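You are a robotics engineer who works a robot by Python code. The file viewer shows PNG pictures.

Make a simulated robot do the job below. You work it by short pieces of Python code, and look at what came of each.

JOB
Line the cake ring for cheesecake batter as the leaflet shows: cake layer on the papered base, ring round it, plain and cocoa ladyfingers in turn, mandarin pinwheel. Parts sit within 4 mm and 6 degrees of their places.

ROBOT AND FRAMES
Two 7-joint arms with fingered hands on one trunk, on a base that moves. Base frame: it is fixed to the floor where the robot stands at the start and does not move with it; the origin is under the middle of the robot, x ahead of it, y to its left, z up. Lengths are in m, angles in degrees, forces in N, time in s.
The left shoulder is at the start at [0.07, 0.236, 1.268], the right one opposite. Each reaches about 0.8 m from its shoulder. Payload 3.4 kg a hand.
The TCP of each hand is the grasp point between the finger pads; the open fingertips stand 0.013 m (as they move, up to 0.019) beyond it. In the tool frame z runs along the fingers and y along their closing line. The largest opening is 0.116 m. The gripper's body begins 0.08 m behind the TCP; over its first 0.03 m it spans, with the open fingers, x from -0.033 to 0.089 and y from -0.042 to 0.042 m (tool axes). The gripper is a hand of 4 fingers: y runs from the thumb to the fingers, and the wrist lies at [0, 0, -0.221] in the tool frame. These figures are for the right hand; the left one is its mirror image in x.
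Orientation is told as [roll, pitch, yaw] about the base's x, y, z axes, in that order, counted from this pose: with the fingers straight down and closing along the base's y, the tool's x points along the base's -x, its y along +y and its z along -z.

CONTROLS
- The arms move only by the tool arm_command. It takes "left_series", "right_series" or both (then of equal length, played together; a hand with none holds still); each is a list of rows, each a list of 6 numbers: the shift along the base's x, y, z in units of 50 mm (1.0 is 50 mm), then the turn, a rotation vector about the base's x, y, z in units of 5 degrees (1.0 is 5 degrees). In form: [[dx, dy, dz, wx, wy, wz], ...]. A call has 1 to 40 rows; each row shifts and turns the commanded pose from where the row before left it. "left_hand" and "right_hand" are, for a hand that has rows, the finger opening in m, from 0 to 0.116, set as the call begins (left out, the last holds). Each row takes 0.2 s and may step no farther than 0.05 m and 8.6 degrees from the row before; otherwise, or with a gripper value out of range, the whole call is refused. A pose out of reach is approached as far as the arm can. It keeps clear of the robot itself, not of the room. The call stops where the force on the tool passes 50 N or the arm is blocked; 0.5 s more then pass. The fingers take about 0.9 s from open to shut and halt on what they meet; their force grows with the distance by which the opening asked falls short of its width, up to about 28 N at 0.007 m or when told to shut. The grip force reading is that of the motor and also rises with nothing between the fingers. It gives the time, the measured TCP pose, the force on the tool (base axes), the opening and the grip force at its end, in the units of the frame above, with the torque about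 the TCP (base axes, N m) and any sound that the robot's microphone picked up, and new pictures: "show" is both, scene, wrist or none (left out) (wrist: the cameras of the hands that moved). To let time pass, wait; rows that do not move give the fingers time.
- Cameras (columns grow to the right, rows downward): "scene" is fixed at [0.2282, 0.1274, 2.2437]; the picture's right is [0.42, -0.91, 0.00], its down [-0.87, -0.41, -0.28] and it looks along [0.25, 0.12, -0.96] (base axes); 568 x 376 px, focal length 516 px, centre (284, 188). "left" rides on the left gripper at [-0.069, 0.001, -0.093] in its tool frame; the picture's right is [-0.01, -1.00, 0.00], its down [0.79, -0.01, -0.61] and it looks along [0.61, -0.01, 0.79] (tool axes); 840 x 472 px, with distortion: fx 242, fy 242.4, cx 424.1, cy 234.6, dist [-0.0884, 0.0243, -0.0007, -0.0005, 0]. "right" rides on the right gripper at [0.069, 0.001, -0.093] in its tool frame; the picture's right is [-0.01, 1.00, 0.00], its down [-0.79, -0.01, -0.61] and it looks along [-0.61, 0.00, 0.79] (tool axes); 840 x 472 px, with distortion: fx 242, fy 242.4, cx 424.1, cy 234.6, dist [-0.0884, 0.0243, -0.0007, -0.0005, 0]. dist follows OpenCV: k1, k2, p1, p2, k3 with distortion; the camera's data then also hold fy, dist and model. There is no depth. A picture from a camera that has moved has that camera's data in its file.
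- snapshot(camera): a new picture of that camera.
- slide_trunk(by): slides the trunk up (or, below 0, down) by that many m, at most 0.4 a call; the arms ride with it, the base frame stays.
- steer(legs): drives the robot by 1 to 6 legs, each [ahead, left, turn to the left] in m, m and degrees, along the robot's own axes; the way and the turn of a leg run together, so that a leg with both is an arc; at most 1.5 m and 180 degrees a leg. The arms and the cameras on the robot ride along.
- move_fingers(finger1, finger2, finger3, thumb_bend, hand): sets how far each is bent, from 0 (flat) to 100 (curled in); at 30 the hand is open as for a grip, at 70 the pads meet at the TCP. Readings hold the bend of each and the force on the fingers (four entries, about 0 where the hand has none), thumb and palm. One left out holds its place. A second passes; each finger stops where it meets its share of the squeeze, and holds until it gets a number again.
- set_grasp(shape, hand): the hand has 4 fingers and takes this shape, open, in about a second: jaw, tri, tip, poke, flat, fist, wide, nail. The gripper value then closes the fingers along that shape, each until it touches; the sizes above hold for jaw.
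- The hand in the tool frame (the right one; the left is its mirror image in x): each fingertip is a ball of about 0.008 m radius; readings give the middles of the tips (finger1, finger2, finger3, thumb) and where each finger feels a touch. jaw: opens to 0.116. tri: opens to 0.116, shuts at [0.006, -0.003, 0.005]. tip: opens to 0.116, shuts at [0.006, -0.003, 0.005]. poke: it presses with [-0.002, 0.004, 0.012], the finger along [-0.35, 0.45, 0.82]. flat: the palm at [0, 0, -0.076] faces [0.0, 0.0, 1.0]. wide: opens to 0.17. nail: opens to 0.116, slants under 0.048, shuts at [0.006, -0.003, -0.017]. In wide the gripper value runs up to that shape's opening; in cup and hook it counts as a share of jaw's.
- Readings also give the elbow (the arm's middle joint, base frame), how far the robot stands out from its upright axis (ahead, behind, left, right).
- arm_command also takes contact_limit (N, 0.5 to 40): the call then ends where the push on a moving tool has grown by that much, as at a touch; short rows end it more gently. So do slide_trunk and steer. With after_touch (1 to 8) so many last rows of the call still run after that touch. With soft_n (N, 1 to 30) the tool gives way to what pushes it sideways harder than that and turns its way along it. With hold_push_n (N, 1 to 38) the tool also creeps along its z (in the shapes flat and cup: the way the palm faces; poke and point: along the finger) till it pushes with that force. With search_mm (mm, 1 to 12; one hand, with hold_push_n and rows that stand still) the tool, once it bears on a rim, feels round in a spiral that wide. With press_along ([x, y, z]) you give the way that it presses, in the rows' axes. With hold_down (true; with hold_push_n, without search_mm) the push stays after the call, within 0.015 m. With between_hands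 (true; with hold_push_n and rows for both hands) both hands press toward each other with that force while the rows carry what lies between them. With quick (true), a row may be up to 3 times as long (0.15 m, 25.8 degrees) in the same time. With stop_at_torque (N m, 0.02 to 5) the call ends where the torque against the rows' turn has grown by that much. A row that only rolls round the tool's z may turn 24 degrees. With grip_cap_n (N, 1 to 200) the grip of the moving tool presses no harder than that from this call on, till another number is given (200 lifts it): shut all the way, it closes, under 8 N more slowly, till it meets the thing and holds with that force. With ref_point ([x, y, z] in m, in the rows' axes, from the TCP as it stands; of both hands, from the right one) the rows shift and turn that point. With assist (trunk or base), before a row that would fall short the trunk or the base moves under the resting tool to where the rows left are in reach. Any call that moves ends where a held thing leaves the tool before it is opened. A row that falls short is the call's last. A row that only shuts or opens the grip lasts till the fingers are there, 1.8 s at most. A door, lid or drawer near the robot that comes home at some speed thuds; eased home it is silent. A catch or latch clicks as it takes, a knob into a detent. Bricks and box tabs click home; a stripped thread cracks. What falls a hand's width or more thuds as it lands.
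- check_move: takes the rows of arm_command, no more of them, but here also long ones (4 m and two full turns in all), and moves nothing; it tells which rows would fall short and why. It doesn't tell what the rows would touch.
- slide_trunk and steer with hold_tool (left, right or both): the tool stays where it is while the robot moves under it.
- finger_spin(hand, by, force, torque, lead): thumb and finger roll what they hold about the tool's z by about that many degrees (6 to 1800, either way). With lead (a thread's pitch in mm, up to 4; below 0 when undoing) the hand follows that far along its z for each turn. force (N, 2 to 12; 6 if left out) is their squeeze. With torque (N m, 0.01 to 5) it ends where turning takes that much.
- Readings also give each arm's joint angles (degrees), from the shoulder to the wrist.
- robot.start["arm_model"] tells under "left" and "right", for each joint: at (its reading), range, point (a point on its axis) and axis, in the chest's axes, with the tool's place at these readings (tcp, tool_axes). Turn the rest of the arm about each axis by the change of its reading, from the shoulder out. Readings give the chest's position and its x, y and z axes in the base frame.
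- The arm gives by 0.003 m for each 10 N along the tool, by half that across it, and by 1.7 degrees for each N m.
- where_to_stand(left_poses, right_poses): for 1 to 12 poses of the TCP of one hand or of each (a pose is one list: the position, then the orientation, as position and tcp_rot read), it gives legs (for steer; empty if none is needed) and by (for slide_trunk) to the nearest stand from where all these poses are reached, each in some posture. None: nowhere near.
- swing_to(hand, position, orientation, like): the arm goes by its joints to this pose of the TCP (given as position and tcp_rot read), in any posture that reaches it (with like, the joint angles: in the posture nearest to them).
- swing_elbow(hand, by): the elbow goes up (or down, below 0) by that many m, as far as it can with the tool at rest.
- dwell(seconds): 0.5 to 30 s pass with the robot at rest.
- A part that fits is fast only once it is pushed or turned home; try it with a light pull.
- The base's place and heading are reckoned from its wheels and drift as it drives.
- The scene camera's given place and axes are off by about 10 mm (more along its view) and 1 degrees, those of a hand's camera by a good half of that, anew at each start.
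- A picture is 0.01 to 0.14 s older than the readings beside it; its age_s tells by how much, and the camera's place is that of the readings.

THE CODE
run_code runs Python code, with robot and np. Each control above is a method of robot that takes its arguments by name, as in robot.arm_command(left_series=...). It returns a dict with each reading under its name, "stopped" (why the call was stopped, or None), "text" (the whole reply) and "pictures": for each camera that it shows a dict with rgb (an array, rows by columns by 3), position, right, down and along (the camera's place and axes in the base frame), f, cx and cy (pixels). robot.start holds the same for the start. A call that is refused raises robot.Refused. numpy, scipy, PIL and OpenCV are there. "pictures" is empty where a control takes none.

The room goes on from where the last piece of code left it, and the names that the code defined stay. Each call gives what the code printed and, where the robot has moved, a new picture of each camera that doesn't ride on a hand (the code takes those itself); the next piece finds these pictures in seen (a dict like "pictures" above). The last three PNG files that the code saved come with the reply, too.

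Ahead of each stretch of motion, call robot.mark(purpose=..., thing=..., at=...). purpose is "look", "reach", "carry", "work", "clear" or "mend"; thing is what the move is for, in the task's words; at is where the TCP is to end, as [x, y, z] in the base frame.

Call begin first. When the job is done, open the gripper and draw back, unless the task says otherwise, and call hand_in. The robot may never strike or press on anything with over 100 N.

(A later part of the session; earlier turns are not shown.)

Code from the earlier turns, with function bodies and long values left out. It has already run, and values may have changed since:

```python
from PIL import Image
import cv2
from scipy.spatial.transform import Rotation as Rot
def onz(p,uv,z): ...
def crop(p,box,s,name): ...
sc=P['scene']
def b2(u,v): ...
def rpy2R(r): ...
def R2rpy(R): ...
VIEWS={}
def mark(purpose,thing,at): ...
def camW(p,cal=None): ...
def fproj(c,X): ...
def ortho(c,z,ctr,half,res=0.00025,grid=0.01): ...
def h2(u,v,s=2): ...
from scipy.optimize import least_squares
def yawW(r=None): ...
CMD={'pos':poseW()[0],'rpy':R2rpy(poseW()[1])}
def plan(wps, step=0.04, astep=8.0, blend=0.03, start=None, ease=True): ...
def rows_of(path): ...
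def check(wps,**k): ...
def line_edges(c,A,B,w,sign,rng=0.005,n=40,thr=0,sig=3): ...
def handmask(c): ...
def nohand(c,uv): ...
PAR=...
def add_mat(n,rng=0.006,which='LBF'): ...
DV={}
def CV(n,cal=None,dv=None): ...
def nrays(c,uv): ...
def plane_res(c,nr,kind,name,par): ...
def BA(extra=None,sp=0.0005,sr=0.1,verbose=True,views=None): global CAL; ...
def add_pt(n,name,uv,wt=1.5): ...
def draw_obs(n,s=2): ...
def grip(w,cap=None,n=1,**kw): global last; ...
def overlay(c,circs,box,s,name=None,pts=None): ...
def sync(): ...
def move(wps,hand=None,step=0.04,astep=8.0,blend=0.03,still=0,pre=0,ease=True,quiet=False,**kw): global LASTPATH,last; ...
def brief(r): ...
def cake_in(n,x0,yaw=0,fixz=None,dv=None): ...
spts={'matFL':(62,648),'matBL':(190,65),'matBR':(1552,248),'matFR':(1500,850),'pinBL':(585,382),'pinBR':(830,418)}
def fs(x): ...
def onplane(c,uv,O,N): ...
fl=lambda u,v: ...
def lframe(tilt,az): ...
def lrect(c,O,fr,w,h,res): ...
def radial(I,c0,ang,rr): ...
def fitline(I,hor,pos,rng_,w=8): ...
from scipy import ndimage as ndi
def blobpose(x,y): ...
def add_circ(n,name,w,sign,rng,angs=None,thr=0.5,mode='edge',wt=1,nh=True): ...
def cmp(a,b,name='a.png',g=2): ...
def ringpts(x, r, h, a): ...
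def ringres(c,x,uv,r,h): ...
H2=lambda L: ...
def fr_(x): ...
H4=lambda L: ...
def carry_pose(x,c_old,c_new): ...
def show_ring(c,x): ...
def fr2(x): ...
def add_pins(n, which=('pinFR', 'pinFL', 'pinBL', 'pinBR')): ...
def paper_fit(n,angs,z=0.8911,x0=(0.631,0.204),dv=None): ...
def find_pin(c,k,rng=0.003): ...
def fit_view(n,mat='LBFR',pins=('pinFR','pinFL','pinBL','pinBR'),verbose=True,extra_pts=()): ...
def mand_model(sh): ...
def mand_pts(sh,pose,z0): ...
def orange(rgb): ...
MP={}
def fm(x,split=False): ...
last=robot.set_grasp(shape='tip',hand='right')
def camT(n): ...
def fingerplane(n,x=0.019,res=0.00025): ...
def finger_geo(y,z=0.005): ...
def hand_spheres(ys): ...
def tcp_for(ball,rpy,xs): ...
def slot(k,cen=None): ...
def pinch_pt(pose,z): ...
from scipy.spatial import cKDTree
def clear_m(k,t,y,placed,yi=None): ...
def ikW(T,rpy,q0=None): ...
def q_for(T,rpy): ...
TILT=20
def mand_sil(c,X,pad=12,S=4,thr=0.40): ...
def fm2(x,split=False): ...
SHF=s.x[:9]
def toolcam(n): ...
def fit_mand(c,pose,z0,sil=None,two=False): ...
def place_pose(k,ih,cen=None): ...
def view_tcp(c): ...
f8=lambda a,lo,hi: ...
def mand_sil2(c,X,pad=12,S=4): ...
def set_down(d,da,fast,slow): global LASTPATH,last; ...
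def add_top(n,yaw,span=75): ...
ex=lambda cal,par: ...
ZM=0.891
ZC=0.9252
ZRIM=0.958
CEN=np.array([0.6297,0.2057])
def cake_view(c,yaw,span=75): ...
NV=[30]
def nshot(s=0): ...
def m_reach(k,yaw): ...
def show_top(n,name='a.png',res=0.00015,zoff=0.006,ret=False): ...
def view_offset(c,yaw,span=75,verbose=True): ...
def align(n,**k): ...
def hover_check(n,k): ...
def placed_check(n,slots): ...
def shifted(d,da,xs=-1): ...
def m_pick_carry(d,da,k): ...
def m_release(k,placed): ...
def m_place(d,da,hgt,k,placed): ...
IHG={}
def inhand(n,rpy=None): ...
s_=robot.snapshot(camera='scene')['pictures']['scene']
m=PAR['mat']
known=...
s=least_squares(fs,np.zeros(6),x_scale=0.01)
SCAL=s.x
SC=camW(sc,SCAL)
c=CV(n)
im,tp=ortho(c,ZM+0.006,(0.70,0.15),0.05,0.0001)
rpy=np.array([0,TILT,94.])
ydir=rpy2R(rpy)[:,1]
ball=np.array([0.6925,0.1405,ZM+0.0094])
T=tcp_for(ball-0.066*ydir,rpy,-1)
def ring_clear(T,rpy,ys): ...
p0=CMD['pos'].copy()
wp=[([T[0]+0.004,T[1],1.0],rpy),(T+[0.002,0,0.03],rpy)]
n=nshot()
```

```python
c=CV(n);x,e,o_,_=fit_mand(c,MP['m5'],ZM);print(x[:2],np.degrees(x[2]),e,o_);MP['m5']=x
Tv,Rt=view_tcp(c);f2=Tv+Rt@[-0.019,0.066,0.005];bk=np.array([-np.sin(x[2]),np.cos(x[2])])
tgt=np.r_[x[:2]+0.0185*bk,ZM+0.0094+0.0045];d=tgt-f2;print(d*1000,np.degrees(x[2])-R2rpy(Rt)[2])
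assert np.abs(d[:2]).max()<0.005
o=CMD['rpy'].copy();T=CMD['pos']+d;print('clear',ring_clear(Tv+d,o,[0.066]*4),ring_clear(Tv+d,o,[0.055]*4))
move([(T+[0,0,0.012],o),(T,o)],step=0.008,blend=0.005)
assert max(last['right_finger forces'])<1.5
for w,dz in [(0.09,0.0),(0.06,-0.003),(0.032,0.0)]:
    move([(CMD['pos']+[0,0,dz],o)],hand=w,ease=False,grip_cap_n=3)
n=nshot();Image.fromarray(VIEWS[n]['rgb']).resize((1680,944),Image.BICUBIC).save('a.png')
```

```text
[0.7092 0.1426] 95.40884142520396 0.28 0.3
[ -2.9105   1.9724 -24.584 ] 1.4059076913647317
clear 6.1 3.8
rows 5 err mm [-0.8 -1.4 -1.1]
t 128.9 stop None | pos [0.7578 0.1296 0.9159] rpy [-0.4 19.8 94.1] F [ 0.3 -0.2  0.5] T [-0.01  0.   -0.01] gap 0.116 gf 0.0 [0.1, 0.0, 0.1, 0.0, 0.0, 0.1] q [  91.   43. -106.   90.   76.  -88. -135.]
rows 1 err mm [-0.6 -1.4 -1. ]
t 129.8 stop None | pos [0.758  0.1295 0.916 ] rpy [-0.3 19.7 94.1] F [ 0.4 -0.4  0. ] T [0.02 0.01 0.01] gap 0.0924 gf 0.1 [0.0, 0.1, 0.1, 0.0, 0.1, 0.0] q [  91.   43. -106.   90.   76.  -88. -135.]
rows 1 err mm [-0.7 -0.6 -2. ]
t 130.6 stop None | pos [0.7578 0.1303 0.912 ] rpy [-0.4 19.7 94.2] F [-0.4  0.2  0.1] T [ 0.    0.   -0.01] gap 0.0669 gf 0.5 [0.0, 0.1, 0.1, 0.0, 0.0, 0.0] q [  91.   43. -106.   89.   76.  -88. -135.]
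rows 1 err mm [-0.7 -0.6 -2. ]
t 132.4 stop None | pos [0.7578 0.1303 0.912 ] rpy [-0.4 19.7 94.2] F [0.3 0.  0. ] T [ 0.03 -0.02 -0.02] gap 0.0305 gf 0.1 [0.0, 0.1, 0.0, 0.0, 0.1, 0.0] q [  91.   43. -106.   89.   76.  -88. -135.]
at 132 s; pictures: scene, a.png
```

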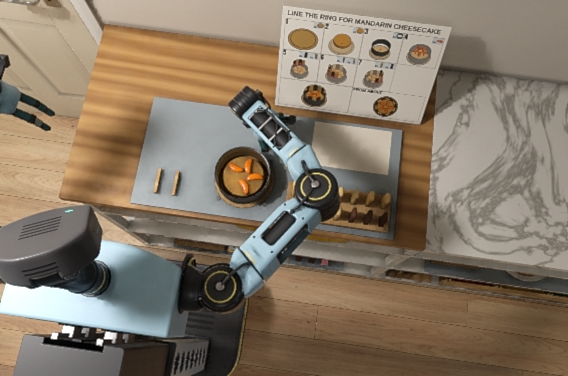

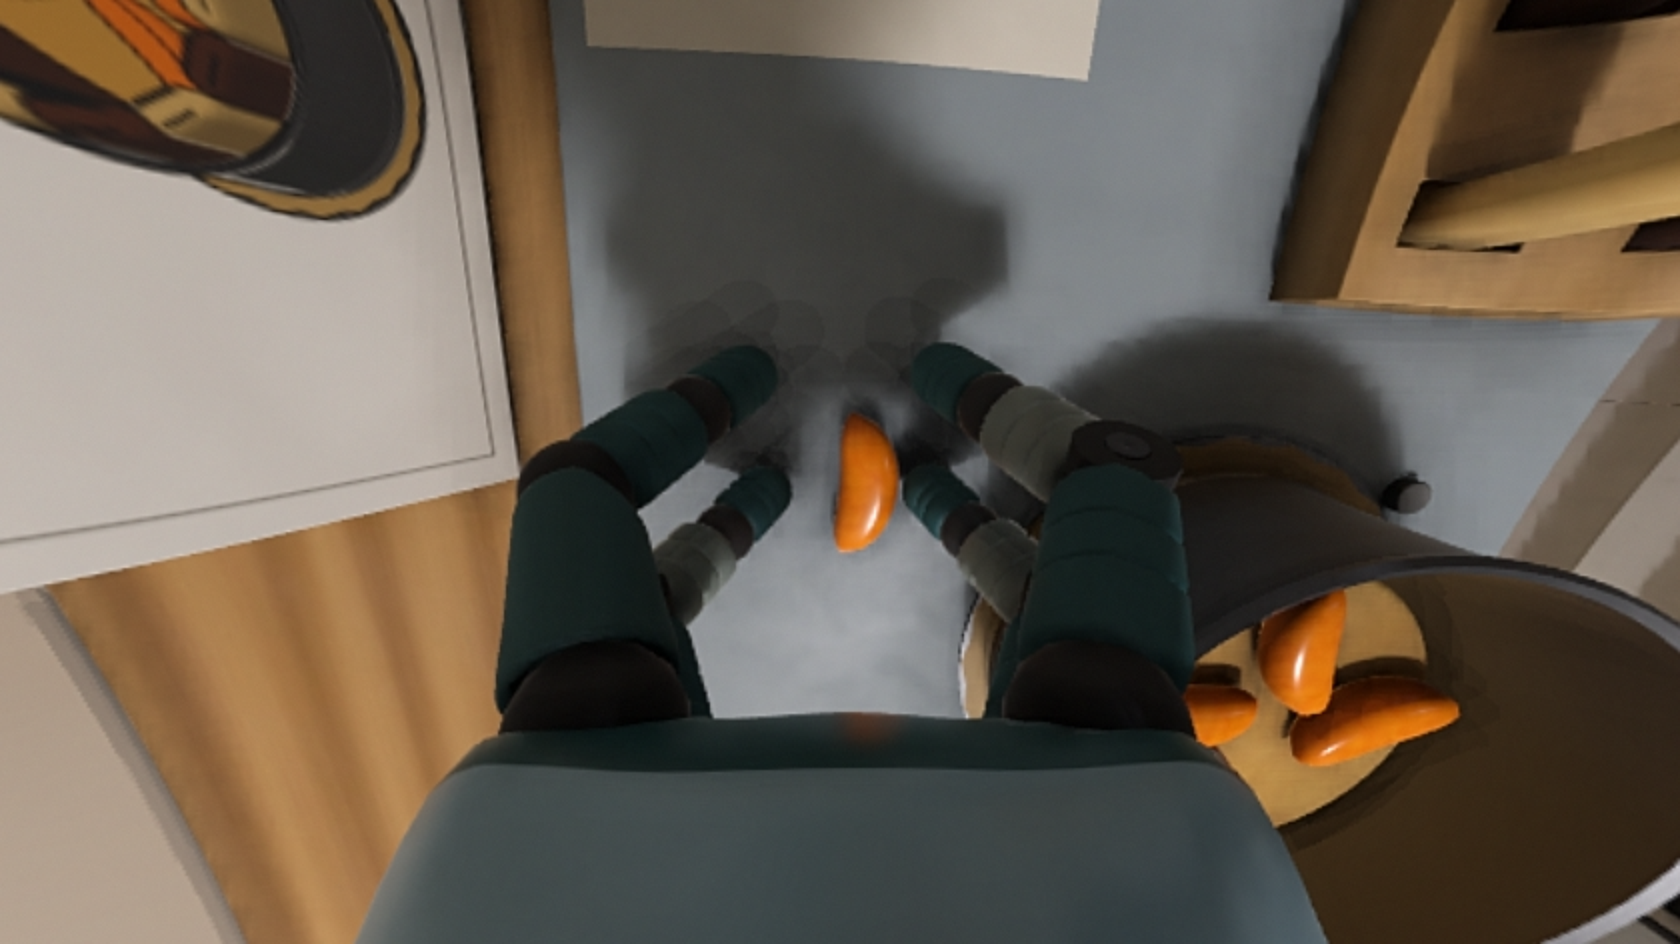

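```python
c=CV(n);Tv,Rt=view_tcp(c);ball=Tv+Rt@[-0.019,0,0.005]
x,e,o_,_=fit_mand(c,np.r_[ball[:2]+[-0.005,0],np.radians(90)],ZM);d=pinch_pt(x,ZM+0.0094)-ball;da=(np.degrees(x[2])-R2rpy(Rt)[2]+180)%360-180
print(x[:2],np.degrees(x[2]),e,o_,d*1000,da);d[2]=0
T,o=shifted(d,da);print('clear',ring_clear(T,o,[0.023]*4))
mark('mend','mandarin segment',T)
move([(T,o)],ease=False)
move([(T+[0,0,-0.004],o)],step=0.0007,ease=False,contact_limit=1.8)
grip(0.009,cap=3,n=1)
IHG.clear();n=nshot();ih,e,o_,b=inhand(n);print('in hand',((ih[:2]-b[:2])*1000).round(1),round(np.degrees(ih[2]),1),e,o_)
xy,yw=place_pose(3,ih);mark('carry','mandarin segment',[xy[0],xy[1],ZC+0.0206])
move([(CMD['pos']+[0,0,0.016],CMD['rpy'])],step=0.008);print(last['right_fingertips'])
n2=nshot();ih2,e,o_,b=inhand(n2);print('in hand',((ih2[:2]-b[:2])*1000).round(1),round(np.degrees(ih2[2]),1),e,o_)
Image.fromarray(np.hstack([cv2.resize(VIEWS[k]['rgb'][130:340,310:540],None,fx=4,fy=4,interpolation=cv2.INTER_CUBIC) for k in(n,n2)])).save('a.png')
```

```text
[0.7523 0.1471] 88.54643884025933 0.33 -0.72 [-6.6409 -0.4939 -0.625 ] -5.4357846378365196
clear 4.6
rows 1 err mm [-1.1 -2.  -0.9]
t 133.2 stop None | pos [0.7493 0.1284 0.9131] rpy [-0.4 19.7 88.3] F [0.1 0.8 0. ] T [-0.04 -0.02 -0.01] gap 0.0309 gf 0.0 [0.1, 0.1, 0.0, 0.1, 0.1, 0.0] q [  90.   43. -105.   90.   77.  -90. -130.]
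rows 6 err mm [-0.9 -0.6  0.6]
t 134.6 stop stopped in row 4 (right hand): the force on the tool changed by as much as was asked; the commanded pose now l | pos [0.7495 0.1298 0.9106] rpy [-0.3 19.7 88.3] F [ 0.3 -0.2  0.6] T [ 0.01  0.02 -0.01] gap 0.0309 gf 0.1 [0.0, 0.1, 0.0, 0.0, 0.1, 0.0] q [  90.   43. -105.   89.   77.  -90. -130.]
t 136.1 stop None | pos [0.7494 0.1299 0.9109] rpy [-0.5 19.7 88.3] F [ 0.5 -0.8  1.2] T [0.05 0.02 0.  ] gap 0.0099 gf 0.1 [0.1, 1.5, 1.5, 0.0, 0.0, 0.1] q [  90.   43. -105.   89.   77.  -90. -130.]
    right_touch: [-, [-0.0189, 0.0081, 0.0058], [-0.0197, -0.0091, 0.0079], -]
tips [[0.019, 0.0111, 0.0036], [-0.019, 0.0155, 0.0053], [-0.0187, -0.0151, 0.0042], [0.0185, -0.0122, 0.0036]]
in hand [-0.5 -1.2] 0.3 0.33 -1.22
rows 3 err mm [-1.2 -1.8  0.5]
t 137.2 stop None | pos [0.7492 0.1287 0.9271] rpy [-0.4 19.6 88.4] F [-0.5 -0.4  0.3] T [-0.01 -0.03  0.02] gap 0.0088 gf 0.0 [0.0, 3.4, 3.1, 0.0, 0.1, 0.0] q [  91.   43. -104.   90.   78.  -92. -130.]
    right_touch: [-, [-0.0186, 0.0079, 0.0072], [-0.0193, -0.0082, 0.0084], -]
[[0.0186, 0.012, 0.0033], [-0.0192, 0.0146, 0.0045], [-0.0197, -0.0138, 0.0054], [0.0182, -0.0131, 0.0051]]
in hand [-1.1 -1.2] 0.5 0.28 -1.47
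at 137 s; pictures: scene, a.png
```

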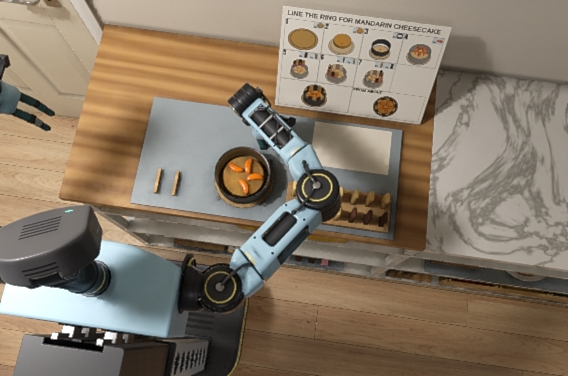

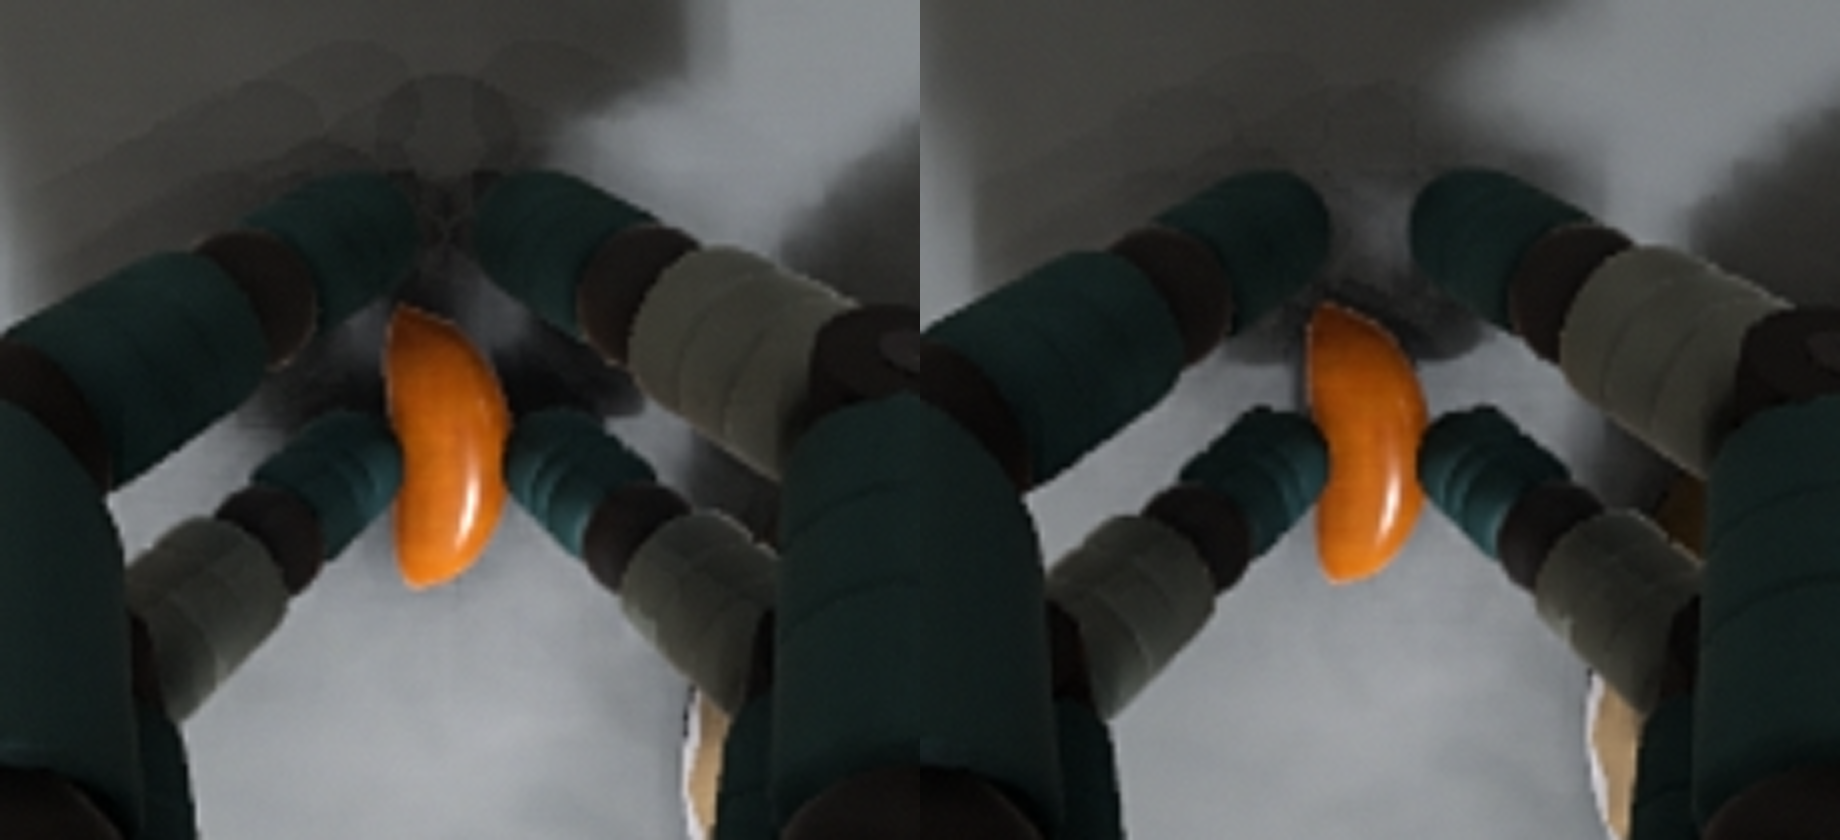

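```python
o=CMD['rpy'].copy();p0=CMD['pos'].copy()
mark('mend','mandarin segment',[p0[0],p0[1],0.910])
move([(p0+[0,0,-0.012],o),(p0+[0,0,-0.0172],o)],step=0.004,blend=0.002,hand=0.003,grip_cap_n=2.2)
print(last['right_fingertips'])
IHG.clear();n=nshot();ih,e,o_,b=inhand(n);print('in hand',((ih[:2]-b[:2])*1000).round(1),round(np.degrees(ih[2]),1),e,o_)
xy,yw=place_pose(3,ih);mark('carry','mandarin segment',[xy[0],xy[1],ZC+0.0206])
move([(CMD['pos']+[0,0,0.017],CMD['rpy'])],step=0.008,still=3);print(last['right_fingertips'])
n2=nshot();ih2,e,o_,b=inhand(n2);print('in hand',((ih2[:2]-b[:2])*1000).round(1),round(np.degrees(ih2[2]),1),e,o_)
Image.fromarray(np.hstack([cv2.resize(VIEWS[k]['rgb'][130:340,310:540],None,fx=4,fy=4,interpolation=cv2.INTER_CUBIC) for k in(n,n2)])).save('a.png')
```

```text
rows 6 err mm [-0.5 -0.2  1.8]
t 138.6 stop None | pos [0.7498 0.1303 0.9112] rpy [-0.4 19.9 88.3] F [-0.4 -0.1  2.1] T [ 0.01 -0.06  0.02] gap 0.0082 gf 1.3 [0.1, 3.4, 3.6, 0.1, 0.1, 0.0] q [  90.   43. -104.   90.   77.  -90. -130.]
    right_touch: [-, [-0.0189, 0.0072, 0.0071], [-0.0195, -0.0083, 0.0082], -]
[[0.0188, 0.0098, 0.0045], [-0.0192, 0.0146, 0.0045], [-0.0197, -0.0138, 0.0054], [0.0175, -0.0097, 0.004]]
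in hand [-0.7 -1. ] 0.5 0.29 -1.41
rows 7 err mm [-2.  -1.   0.8]
t 140.1 stop None | pos [0.7483 0.1295 0.9272] rpy [-0.4 19.9 88.3] F [ 0.  -0.6 -0.1] T [ 0.03 -0.05 -0.01] gap 0.0084 gf 1.9 [0.1, 2.8, 2.6, 0.0, 0.0, 0.0] q [  91.   44. -104.   91.   78.  -92. -130.]
    right_touch: [-, [-0.0186, 0.008, 0.0065], [-0.0194, -0.008, 0.0067], -]
[[0.0188, 0.0098, 0.0045], [-0.0192, 0.0146, 0.0045], [-0.0197, -0.0138, 0.0054], [0.0175, -0.0097, 0.004]]
in hand [-0.9 -0.9] 0.9 0.27 -1.53
at 140 s; pictures: scene, a.png
```

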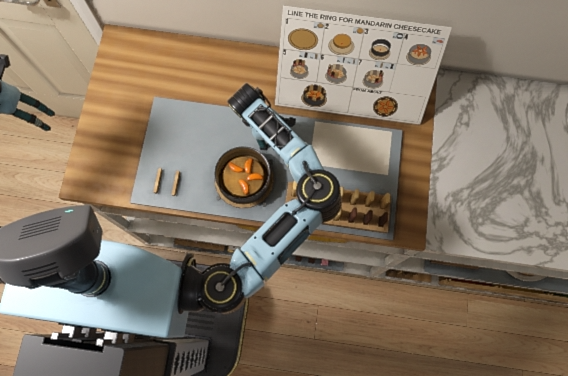

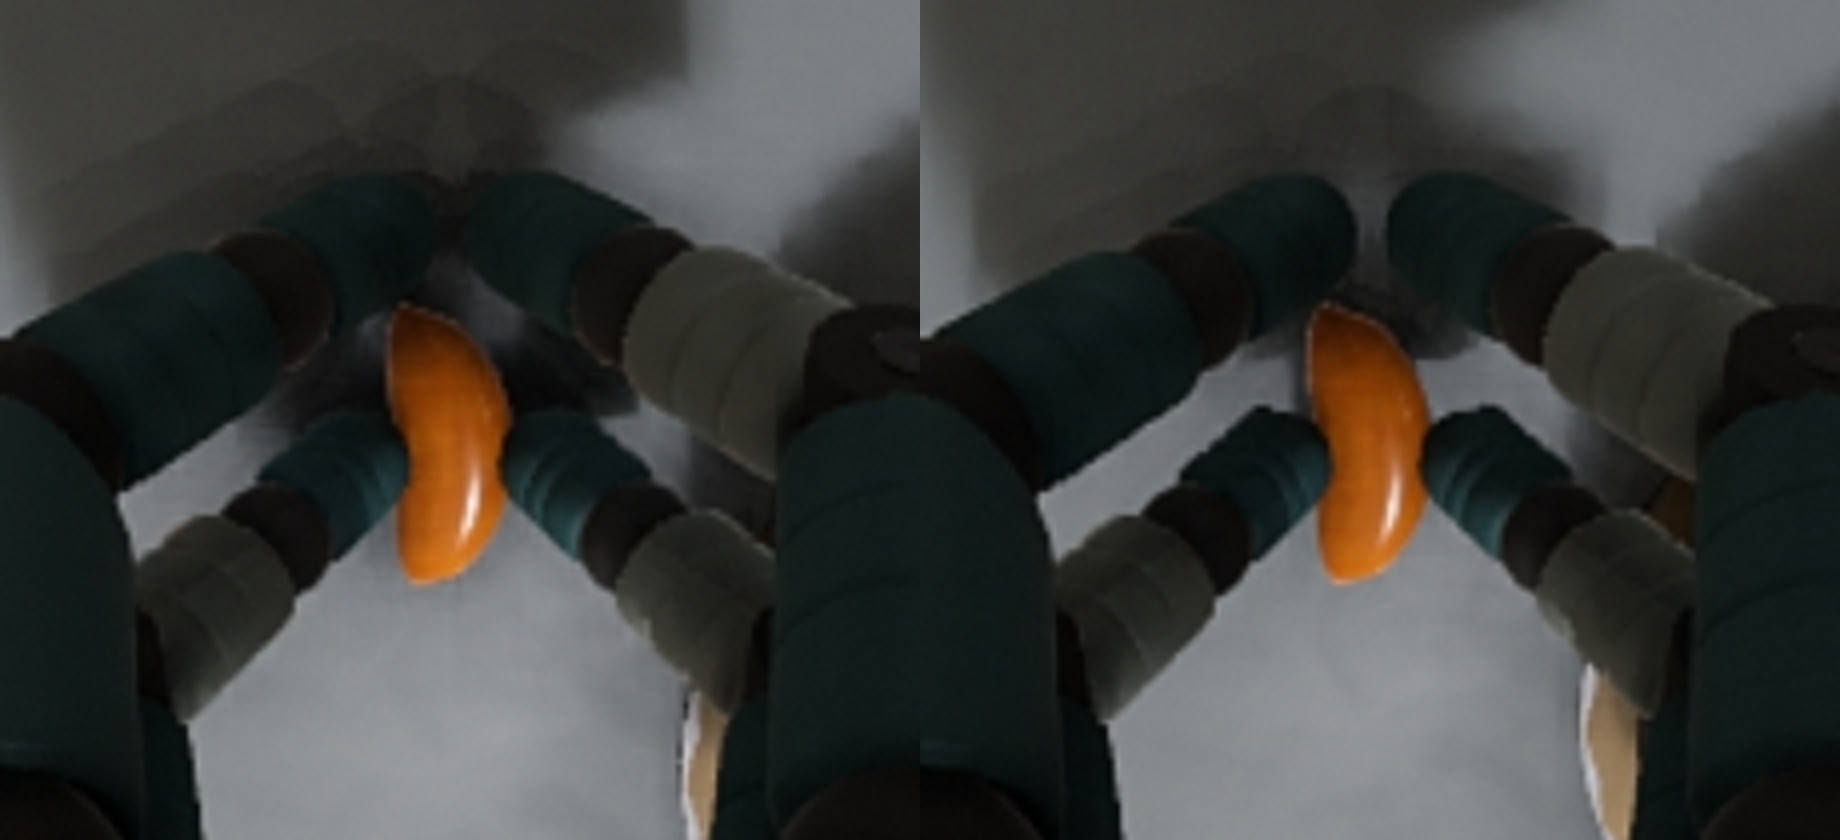

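```python
xy,yw=place_pose(3,ih2);o2=np.array([0,TILT,yw]);p0=CMD['pos'].copy();Z=ZC+0.0206
wp=[([p0[0]+0.002,p0[1]-0.002,0.996],CMD['rpy']),([xy[0]+0.0008,xy[1]+0.0016,0.996],o2),([xy[0]+0.0008,xy[1]+0.0016,Z+0.018],o2)]
move(wp,step=0.026,blend=[0.012,0.012])
n=nshot();Image.fromarray(VIEWS[n]['rgb'][:360,200:640]).resize((1100,900),Image.BICUBIC).save('a.png')
d,da,hgt=hover_check(n,3)
```

```text
rows 11 err mm [-3.2 -0.3 -0.2]
t 142.9 stop None | pos [0.6204 0.2222 0.9636] rpy [ -0.3  19.8 139.6] F [ 0.4 -1.  -0.7] T [-0.02 -0.    0.02] gap 0.0022 gf 0.0 [0.0, 0.0, 0.0, 0.0, 0.0, 0.1] q [  98.   52. -104.  135.   71.  -92. -146.]
view offset mm [ 0.9 -0.6 -1.2] res 0.17 53 75
Traceback (most recent call last):
  File "code74", line 6, in <module>
    d,da,hgt=hover_check(n,3)
             ~~~~~~~~~~~^^^^^
  File "code62", line 17, in hover_check
    ih,e,o_,b=inhand(n,None);Rz=Rot.from_euler('z',rp[2],degrees=True).as_matrix()[:2,:2]
              ~~~~~~^^^^^^^^
  File "code66", line 5, in inhand
    r=_inhand(n)
  File "code60", line 15, in inhand
    b=Rt@np.array([-0.019,0,0.005]);x,e,o,s_=fit_mand(c,np.array([b[0],-0.001,0.]),-0.0206,two=True);return x,e,o,b
                                    ^^^^^^^^
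TypeError: cannot unpack non-iterable NoneType object
at 143 s; pictures: scene, a.png
```

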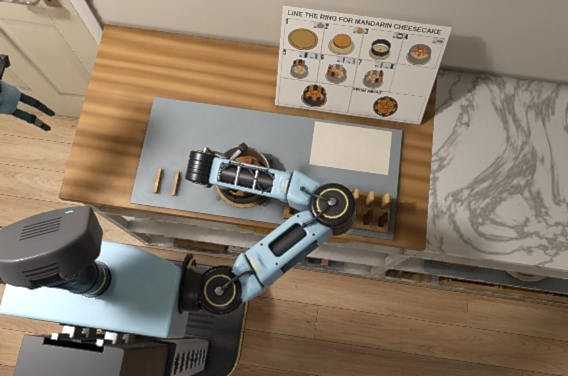

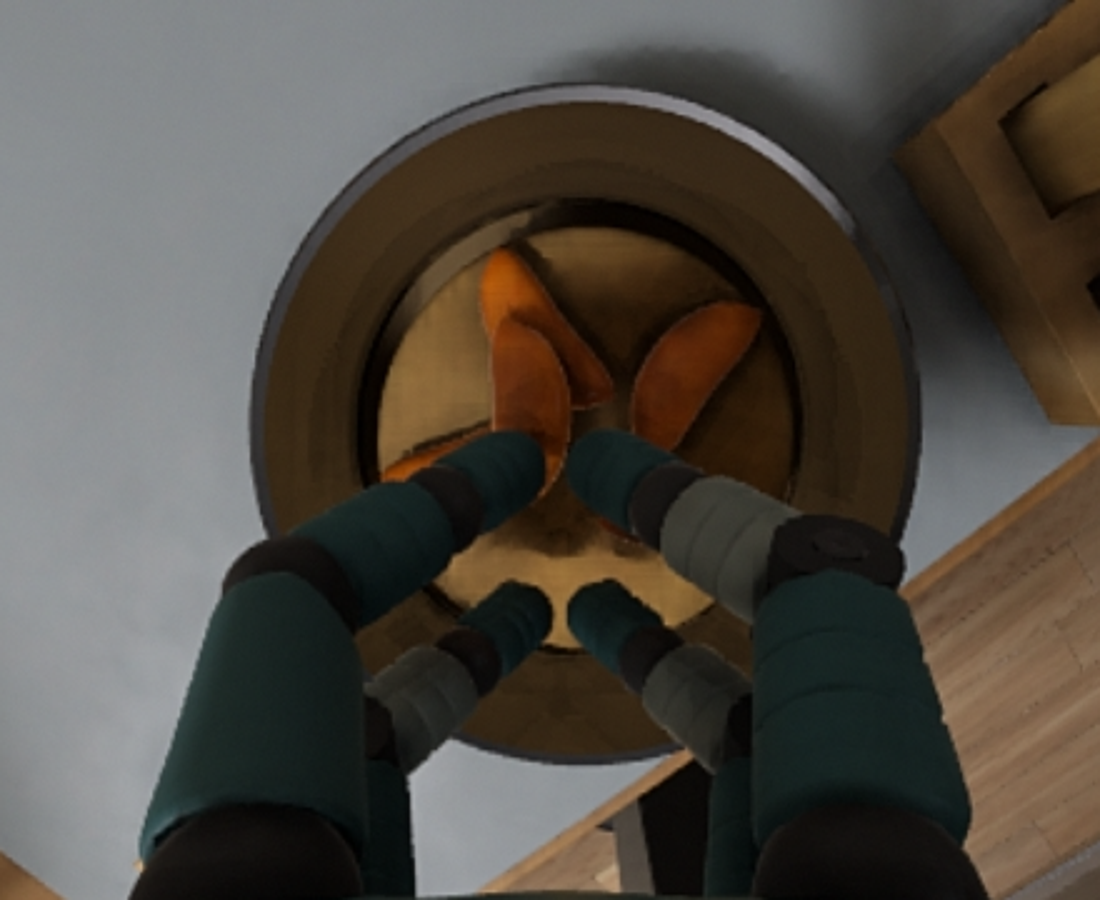

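```python
nA=n
o=CMD['rpy'].copy();a=np.radians(o[2]);p0=CMD['pos'].copy();T=p0+[-0.034*np.cos(a),-0.034*np.sin(a),0.028]
mark('mend','mandarin segment',T)
move([(p0+[0,0,0.012],o),(T,o)],hand=0.04,step=0.02,blend=0.01)
n=nshot();c=align(n)
Image.fromarray((255*(VIEWS[n]['rgb'][60:340,280:560]/255.)**0.7).astype(np.uint8)).resize((1120,1120),Image.BICUBIC).save('b.png')
Image.fromarray(np.hstack([show_top(nA,ret=True,res=0.00018),show_top(n,ret=True,res=0.00018)])).save('a.png')
```

```text
rows 4 err mm [-1.  -0.2  1.1]
t 144.2 stop None | pos [0.6485 0.2004 0.9929] rpy [ -0.3  19.8 139.6] F [ 0.   0.4 -0.5] T [0.02 0.02 0.  ] gap 0.0382 gf 0.0 [0.0, 0.1, 0.1, 0.0, 0.1, 0.1] q [ 101.   56. -102.  131.   75.  -92. -154.]
view offset mm [ 1.2  0.1 -0.3] res 0.25 28 55
at 144 s; pictures: scene, b.png, a.png
```

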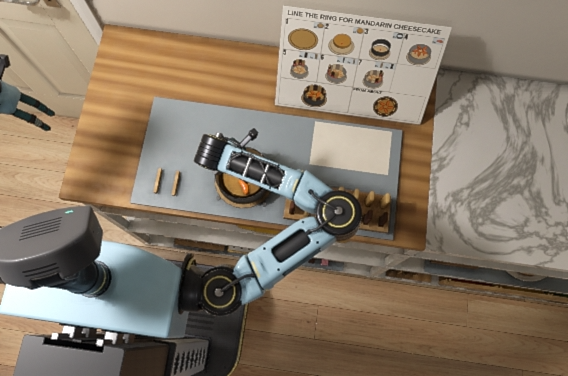

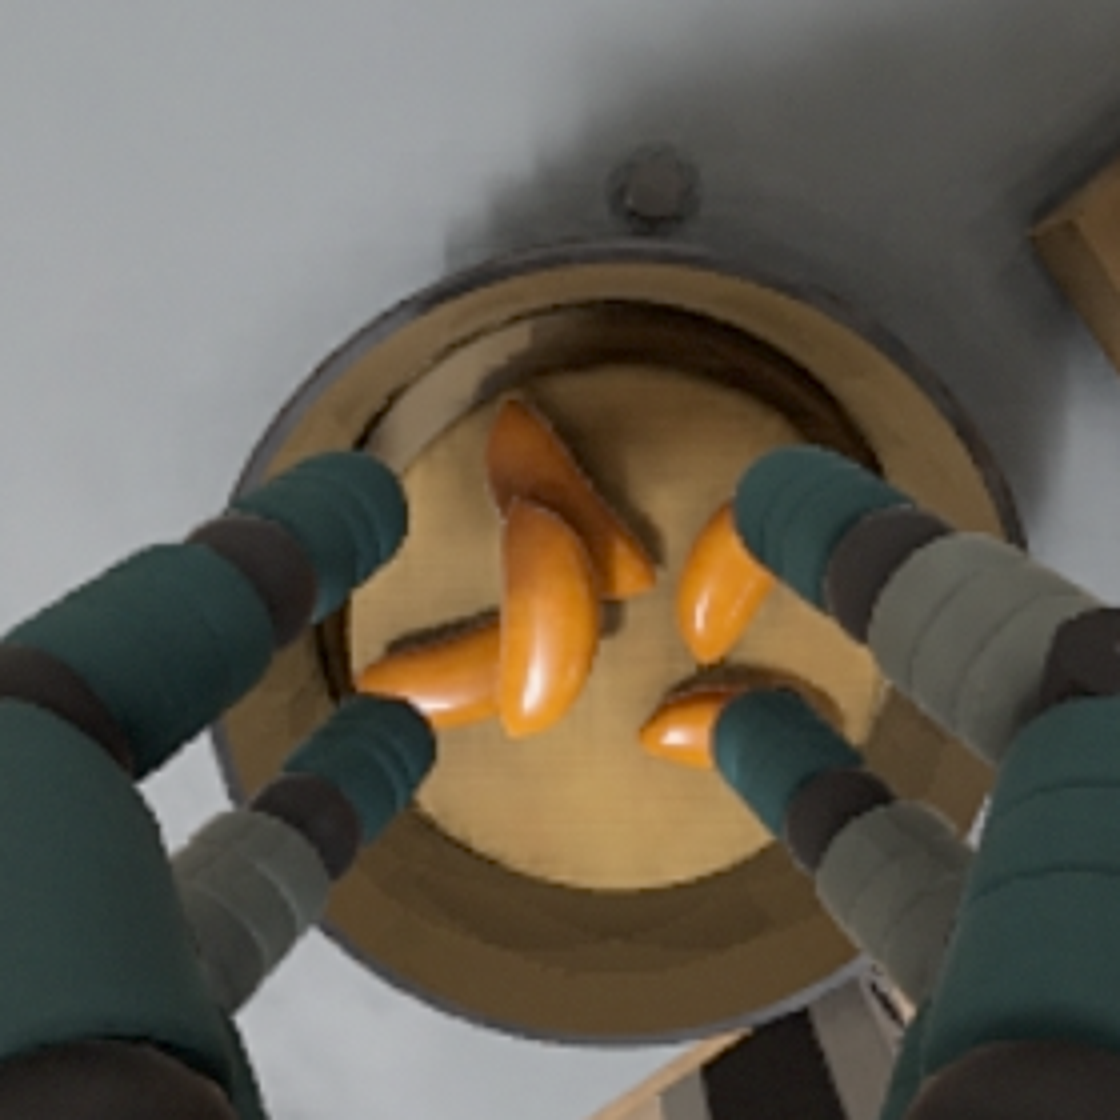

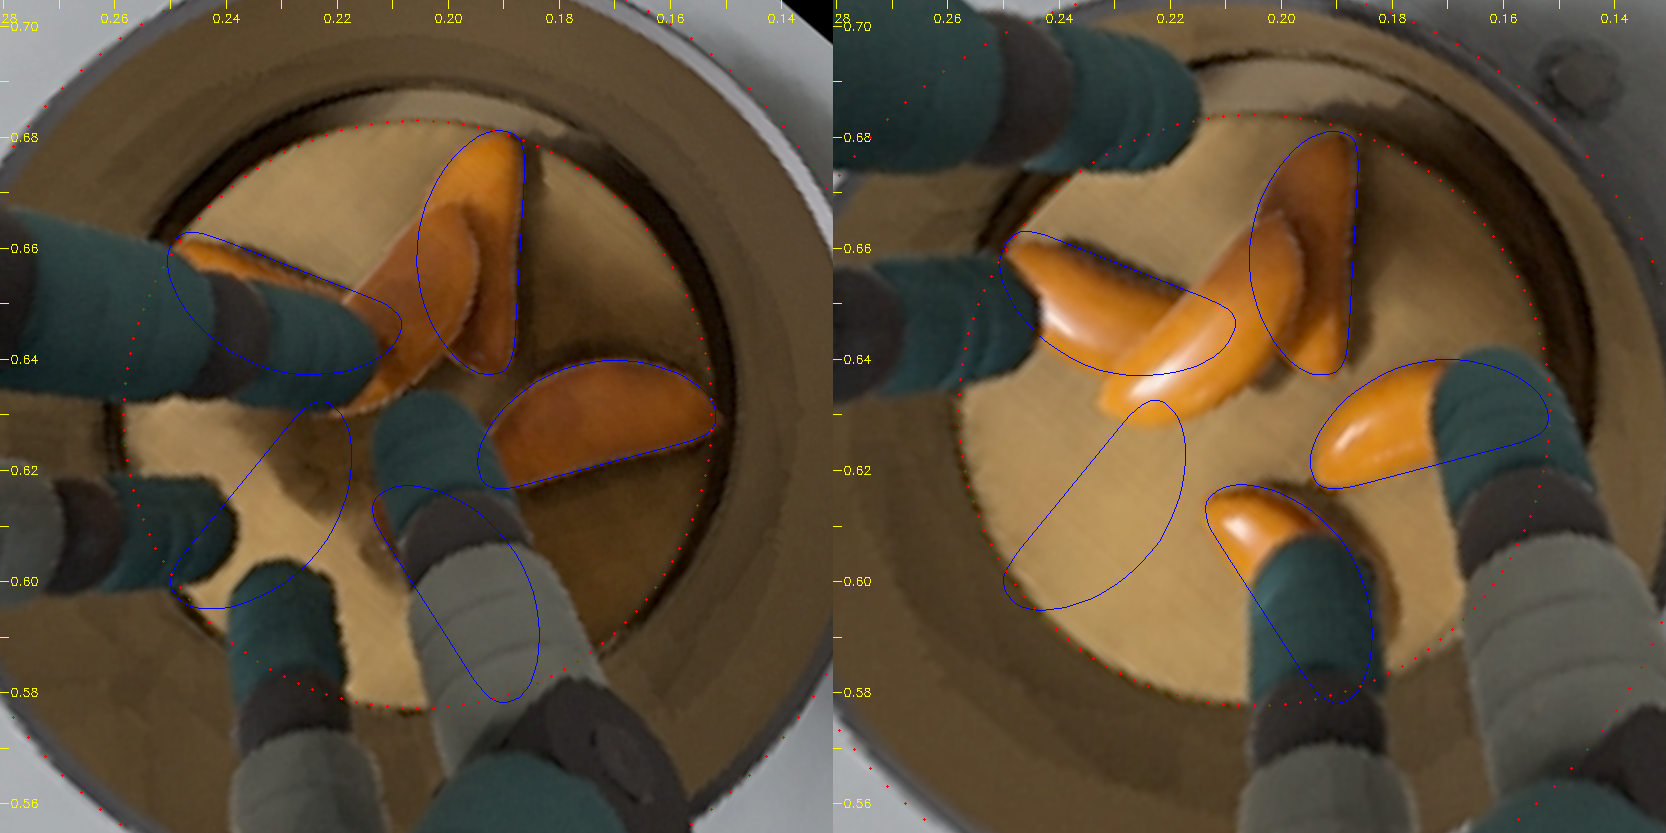

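```python
pB=np.array([[280+(u+.5)/4-.5,60+(v+.5)/4-.5] for u,v in [(517,497),(550,510),(585,555),(600,615),(590,670),(560,720),(515,737),(500,700),(498,640),(502,560),(506,515)]])
pA=np.array([[200+(u+.5)/2.5-.5,(v+.5)/2.5-.5] for u,v in [(505,317),(540,333),(565,375),(571,420),(564,465),(545,492),(492,420),(492,360),(495,330)]])
M0=mand_model(SHF)-[0,0,SHF[2]]
def pts6(x): return x[:3]+M0@Rot.from_euler('xyz',[x[5],x[4],x[3]]).as_matrix().T
D72=np.c_[np.cos(np.radians(np.arange(0,360,5))),np.sin(np.radians(np.arange(0,360,5)))]
def f6(x):
    r=[]
    for n_,pp in [(n,pB),(nA,pA)]:
        h=(fproj(CV(n_),pts6(x))@D72.T).max(0);r.append((pp@D72.T-h).max(1)+0.4)
    return np.r_[np.concatenate(r)/0.5,x[4]/0.15,x[5]/0.15,(x[2]-ZC-0.016)/0.002]
s=least_squares(f6,[0.648,0.213,ZC+0.016,np.radians(140),0,0],x_scale=[.001,.001,.001,.03,.03,.03],diff_step=1e-4);X6=s.x;print(X6[:3],X6[2]-ZC,np.degrees(X6[3:]),s.fun.round(1))
others=np.vstack([mand_pts(SHF,slot(j),ZC) for j in (0,1,2,4)])
def dense(j):
    P_=mand_pts(SHF,slot(j),ZC).reshape(27,24,3);P_=ndi.zoom(P_,(3,3,1),order=1);return P_.reshape(-1,3)
tree=cKDTree(np.vstack([dense(j) for j in (0,1,2,4)]))
print('piece to others gap mm',tree.query(pts6(X6))[0].min()*1000)
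def tip_pts(T,rpy,y):
    R=rpy2R(rpy);out=[]
    for sy in (1,-1):
        out.append((T+R@[-0.019,sy*y,0.005],0.008))
        for dx in (-0.004,0,0.004): out.append((T+R@[-0.019+dx,sy*(y+0.0014),0.0128],0.001))
    return out
ax=np.array([np.cos(X6[3]),np.sin(X6[3])])
for s_ in (-0.003,0,0.002):
    row=[]
    for dz in (0.003,0.002,0.001,0,-0.001):
        rpy=[0,TILT,np.degrees(X6[3])];ball=pinch_pt(np.r_[X6[:2]+s_*ax,X6[3]],X6[2]+dz);T=tcp_for(ball,rpy,-1)
        row.append([round(min(tree.query(q)[0]-r_ for y in (0.015,0.0175,0.02) for q,r_ in tip_pts(T,rpy,y)[4*i:4*i+4])*1000,1) for i in (0,1)])
    print(s_,np.array(row).tolist(),'ring',ring_clear(T,rpy,[0.02]*4))
im=cv2.resize((255*(VIEWS[n]['rgb']/255.)**0.7).astype(np.uint8),None,fx=6,fy=6,interpolation=cv2.INTER_CUBIC);cv2.polylines(im,[cv2.convexHull(((fproj(CV(n),pts6(X6))+.5)*6-.5).astype(np.int32))],True,(0,255,255),1)
Image.fromarray(im[850:1650,2150:2950]).save('a.png')
```

```text
[0.6466 0.2093 0.9444] 0.01917142591094112 [137.4851  -3.599   -1.7491] [ 2.1 -0.3 -0.5 -0.3 -0.6 -0.1  0.4  0.3  1.3 -0.7 -0.5  0.7 -0.5  0.2
 -0.2  2.5  0.7  0.2  0.2 -0.2 -0.4 -0.2  1.6]
piece to others gap mm 2.06766186397827
-0.003 [[4.1, 7.1], [3.5, 6.3], [2.8, 5.5], [2.0, 4.6], [1.0, 3.8]] ring 3.3
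0 [[4.3, 5.2], [3.6, 4.4], [2.9, 3.7], [2.4, 3.0], [1.8, 2.3]] ring 5.7
0.002 [[4.5, 4.0], [3.8, 3.2], [3.2, 2.4], [2.6, 1.7], [2.0, 1.0]] ring 7.4
at 144 s; pictures: a.png
```

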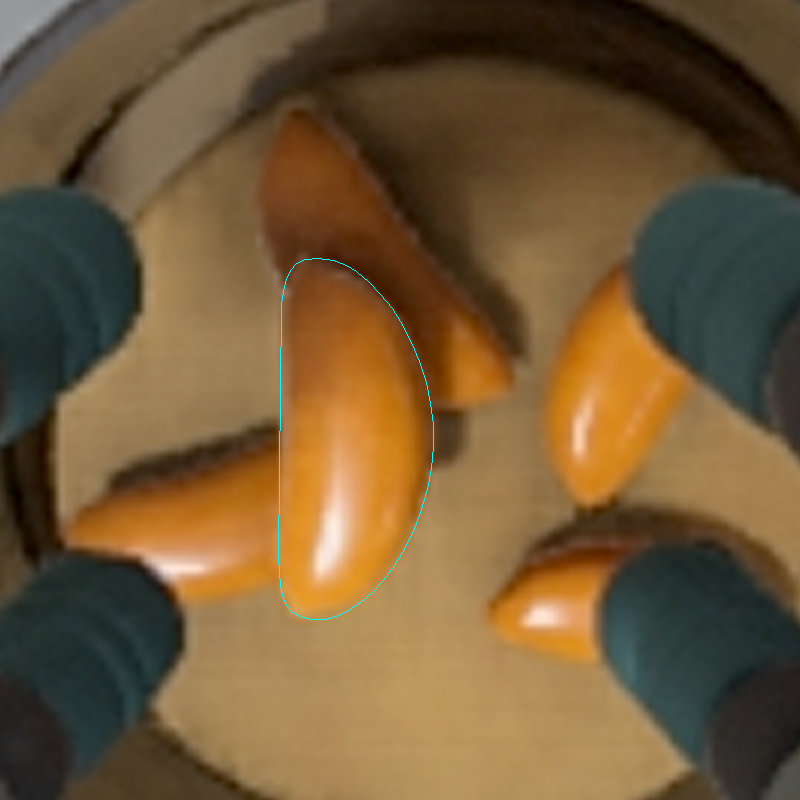

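```python
c=CV(n);Tv,Rt=view_tcp(c);ball=Tv+Rt@[-0.019,0,0.005];POSE5=np.r_[X6[:2]+[0.0003,0.0003],X6[3]];ZB=ZC+0.0198
d=pinch_pt(POSE5,ZB)-ball;da=np.degrees(X6[3])-R2rpy(Rt)[2];print(d*1000,da)
T,o=shifted(d,da);mark('mend','mandarin segment',T)
move([(T+[0,0,0.02],o),(T+[0,0,0.009],o)],hand=0.025,step=0.012,blend=0.005)
n=nshot();c=align(n);Tv,Rt=view_tcp(c);ball=Tv+Rt@[-0.019,0,0.005];d=pinch_pt(POSE5,ZB)-ball;print('to go',d*1000)
im=cv2.resize((255*(VIEWS[n]['rgb']/255.)**0.7).astype(np.uint8),None,fx=6,fy=6,interpolation=cv2.INTER_CUBIC)
for dz,col in [(0,(0,255,255)),(-0.002,(255,0,0))]: cv2.polylines(im,[cv2.convexHull(((fproj(c,pts6(X6+[0,0,dz,0,0,0]))+.5)*6-.5).astype(np.int32))],True,col,1)
Image.fromarray(im[950:1750,2130:2930]).save('a.png')
```

```text
[ 10.1077  -2.5655 -37.1771] -2.108318587318479
rows 4 err mm [ 0.  -0.9  1.9]
t 145.4 stop None | pos [0.6593 0.1967 0.9655] rpy [ -0.1  19.7 137.6] F [-0.1  0.9  0.1] T [-0.05  0.01 -0.01] gap 0.0239 gf 0.1 [0.1, 0.1, 0.0, 0.1, 0.1, 0.1] q [  97.   55. -104.  128.   71.  -90. -153.]
view offset mm [-0.6  0.1  3.5] res 0.25 9 50
to go [-0.7713  1.4158 -5.6608]
at 145 s; pictures: scene, a.png
```

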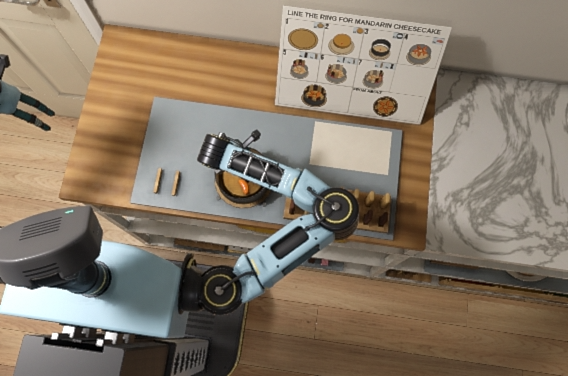

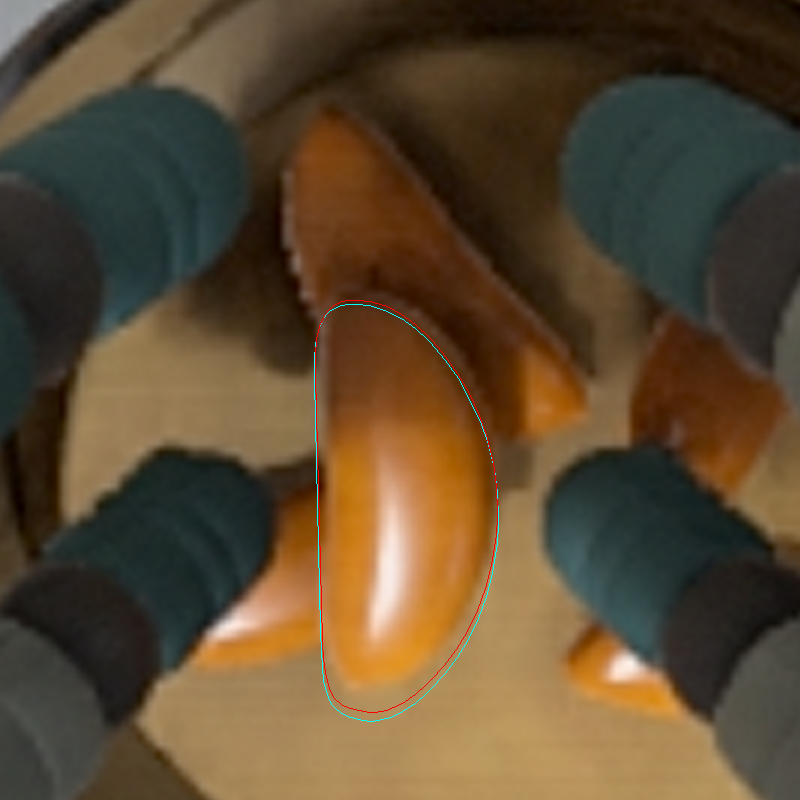

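```python
DV[n]=np.zeros(6);nC=n;nB='v%d'%(NV[0]-1)
pC=np.array([[(2130+u+.5)/6-.5,(950+v+.5)/6-.5] for u,v in [(362,292),(420,325),(470,400),(495,500),(478,590),(420,665),(355,690),(327,640),(322,520),(326,400),(330,325)]])
def f6(x):
    r=[]
    for n_,pp,sh in [(nB,pB,0),(nA,pA,0),(nC,pC,1)]:
        h=(fproj(CV(n_),pts6(x)+sh*np.r_[x[6:8],0])@D72.T).max(0);r.append((pp@D72.T-h).max(1)+0.9)
    return np.r_[np.concatenate(r)/0.5,x[4]/0.15,x[5]/0.15,(x[2]-ZC-0.017)/0.001,x[6:8]/0.0007]
s=least_squares(f6,np.r_[X6,0,0],x_scale=[.001,.001,.001,.03,.03,.03,.001,.001],diff_step=None,loss='soft_l1');X=s.x;print(X[:3],X[2]-ZC,np.degrees(X[3:6]),X[6:]*1000,s.fun.round(1))
c=CV(n);Tv,Rt=view_tcp(c);ball=Tv+Rt@[-0.019,0,0.005];POSE5=np.r_[X[:2]+X[6:8],X[3]];d=pinch_pt(POSE5,ZB)-ball;print('to go',d*1000,np.degrees(X[3])-R2rpy(Rt)[2])
im=cv2.resize((255*(VIEWS[n]['rgb']/255.)**0.7).astype(np.uint8),None,fx=6,fy=6,interpolation=cv2.INTER_CUBIC)
for P_,col in [(pts6(X)+np.r_[X[6:8],0],(0,255,255))]+[(mand_pts(SHF,slot(j),ZC),(0,0,255)) for j in (0,1,2,4)]: cv2.polylines(im,[cv2.convexHull(((fproj(c,P_)+.5)*6-.5).astype(np.int32))],True,col,1)
Image.fromarray(im[950:1750,2130:2930]).save('a.png')
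```

```text
[0.6466 0.2093 0.9452] 0.02002657958149945 [136.8956  -1.868   -8.9591] [ 0.1373 -0.7592] [ 3.1  0.5  0.2  0.5 -0.   0.7  0.8  0.8  1.8  0.2  0.8  0.4 -0.9  0.4
  0.6  3.3  1.6  0.3  0.3  0.3  0.8 -0.9 -1.3  0.3  0.8 -1.4 -0.4  0.2
  0.4 -1.  -1.5 -0.2 -1.   3.   0.2 -1.1]
to go [-0.3069  0.2304 -9.1288] -0.7366370034654892
at 145 s; pictures: a.png
```

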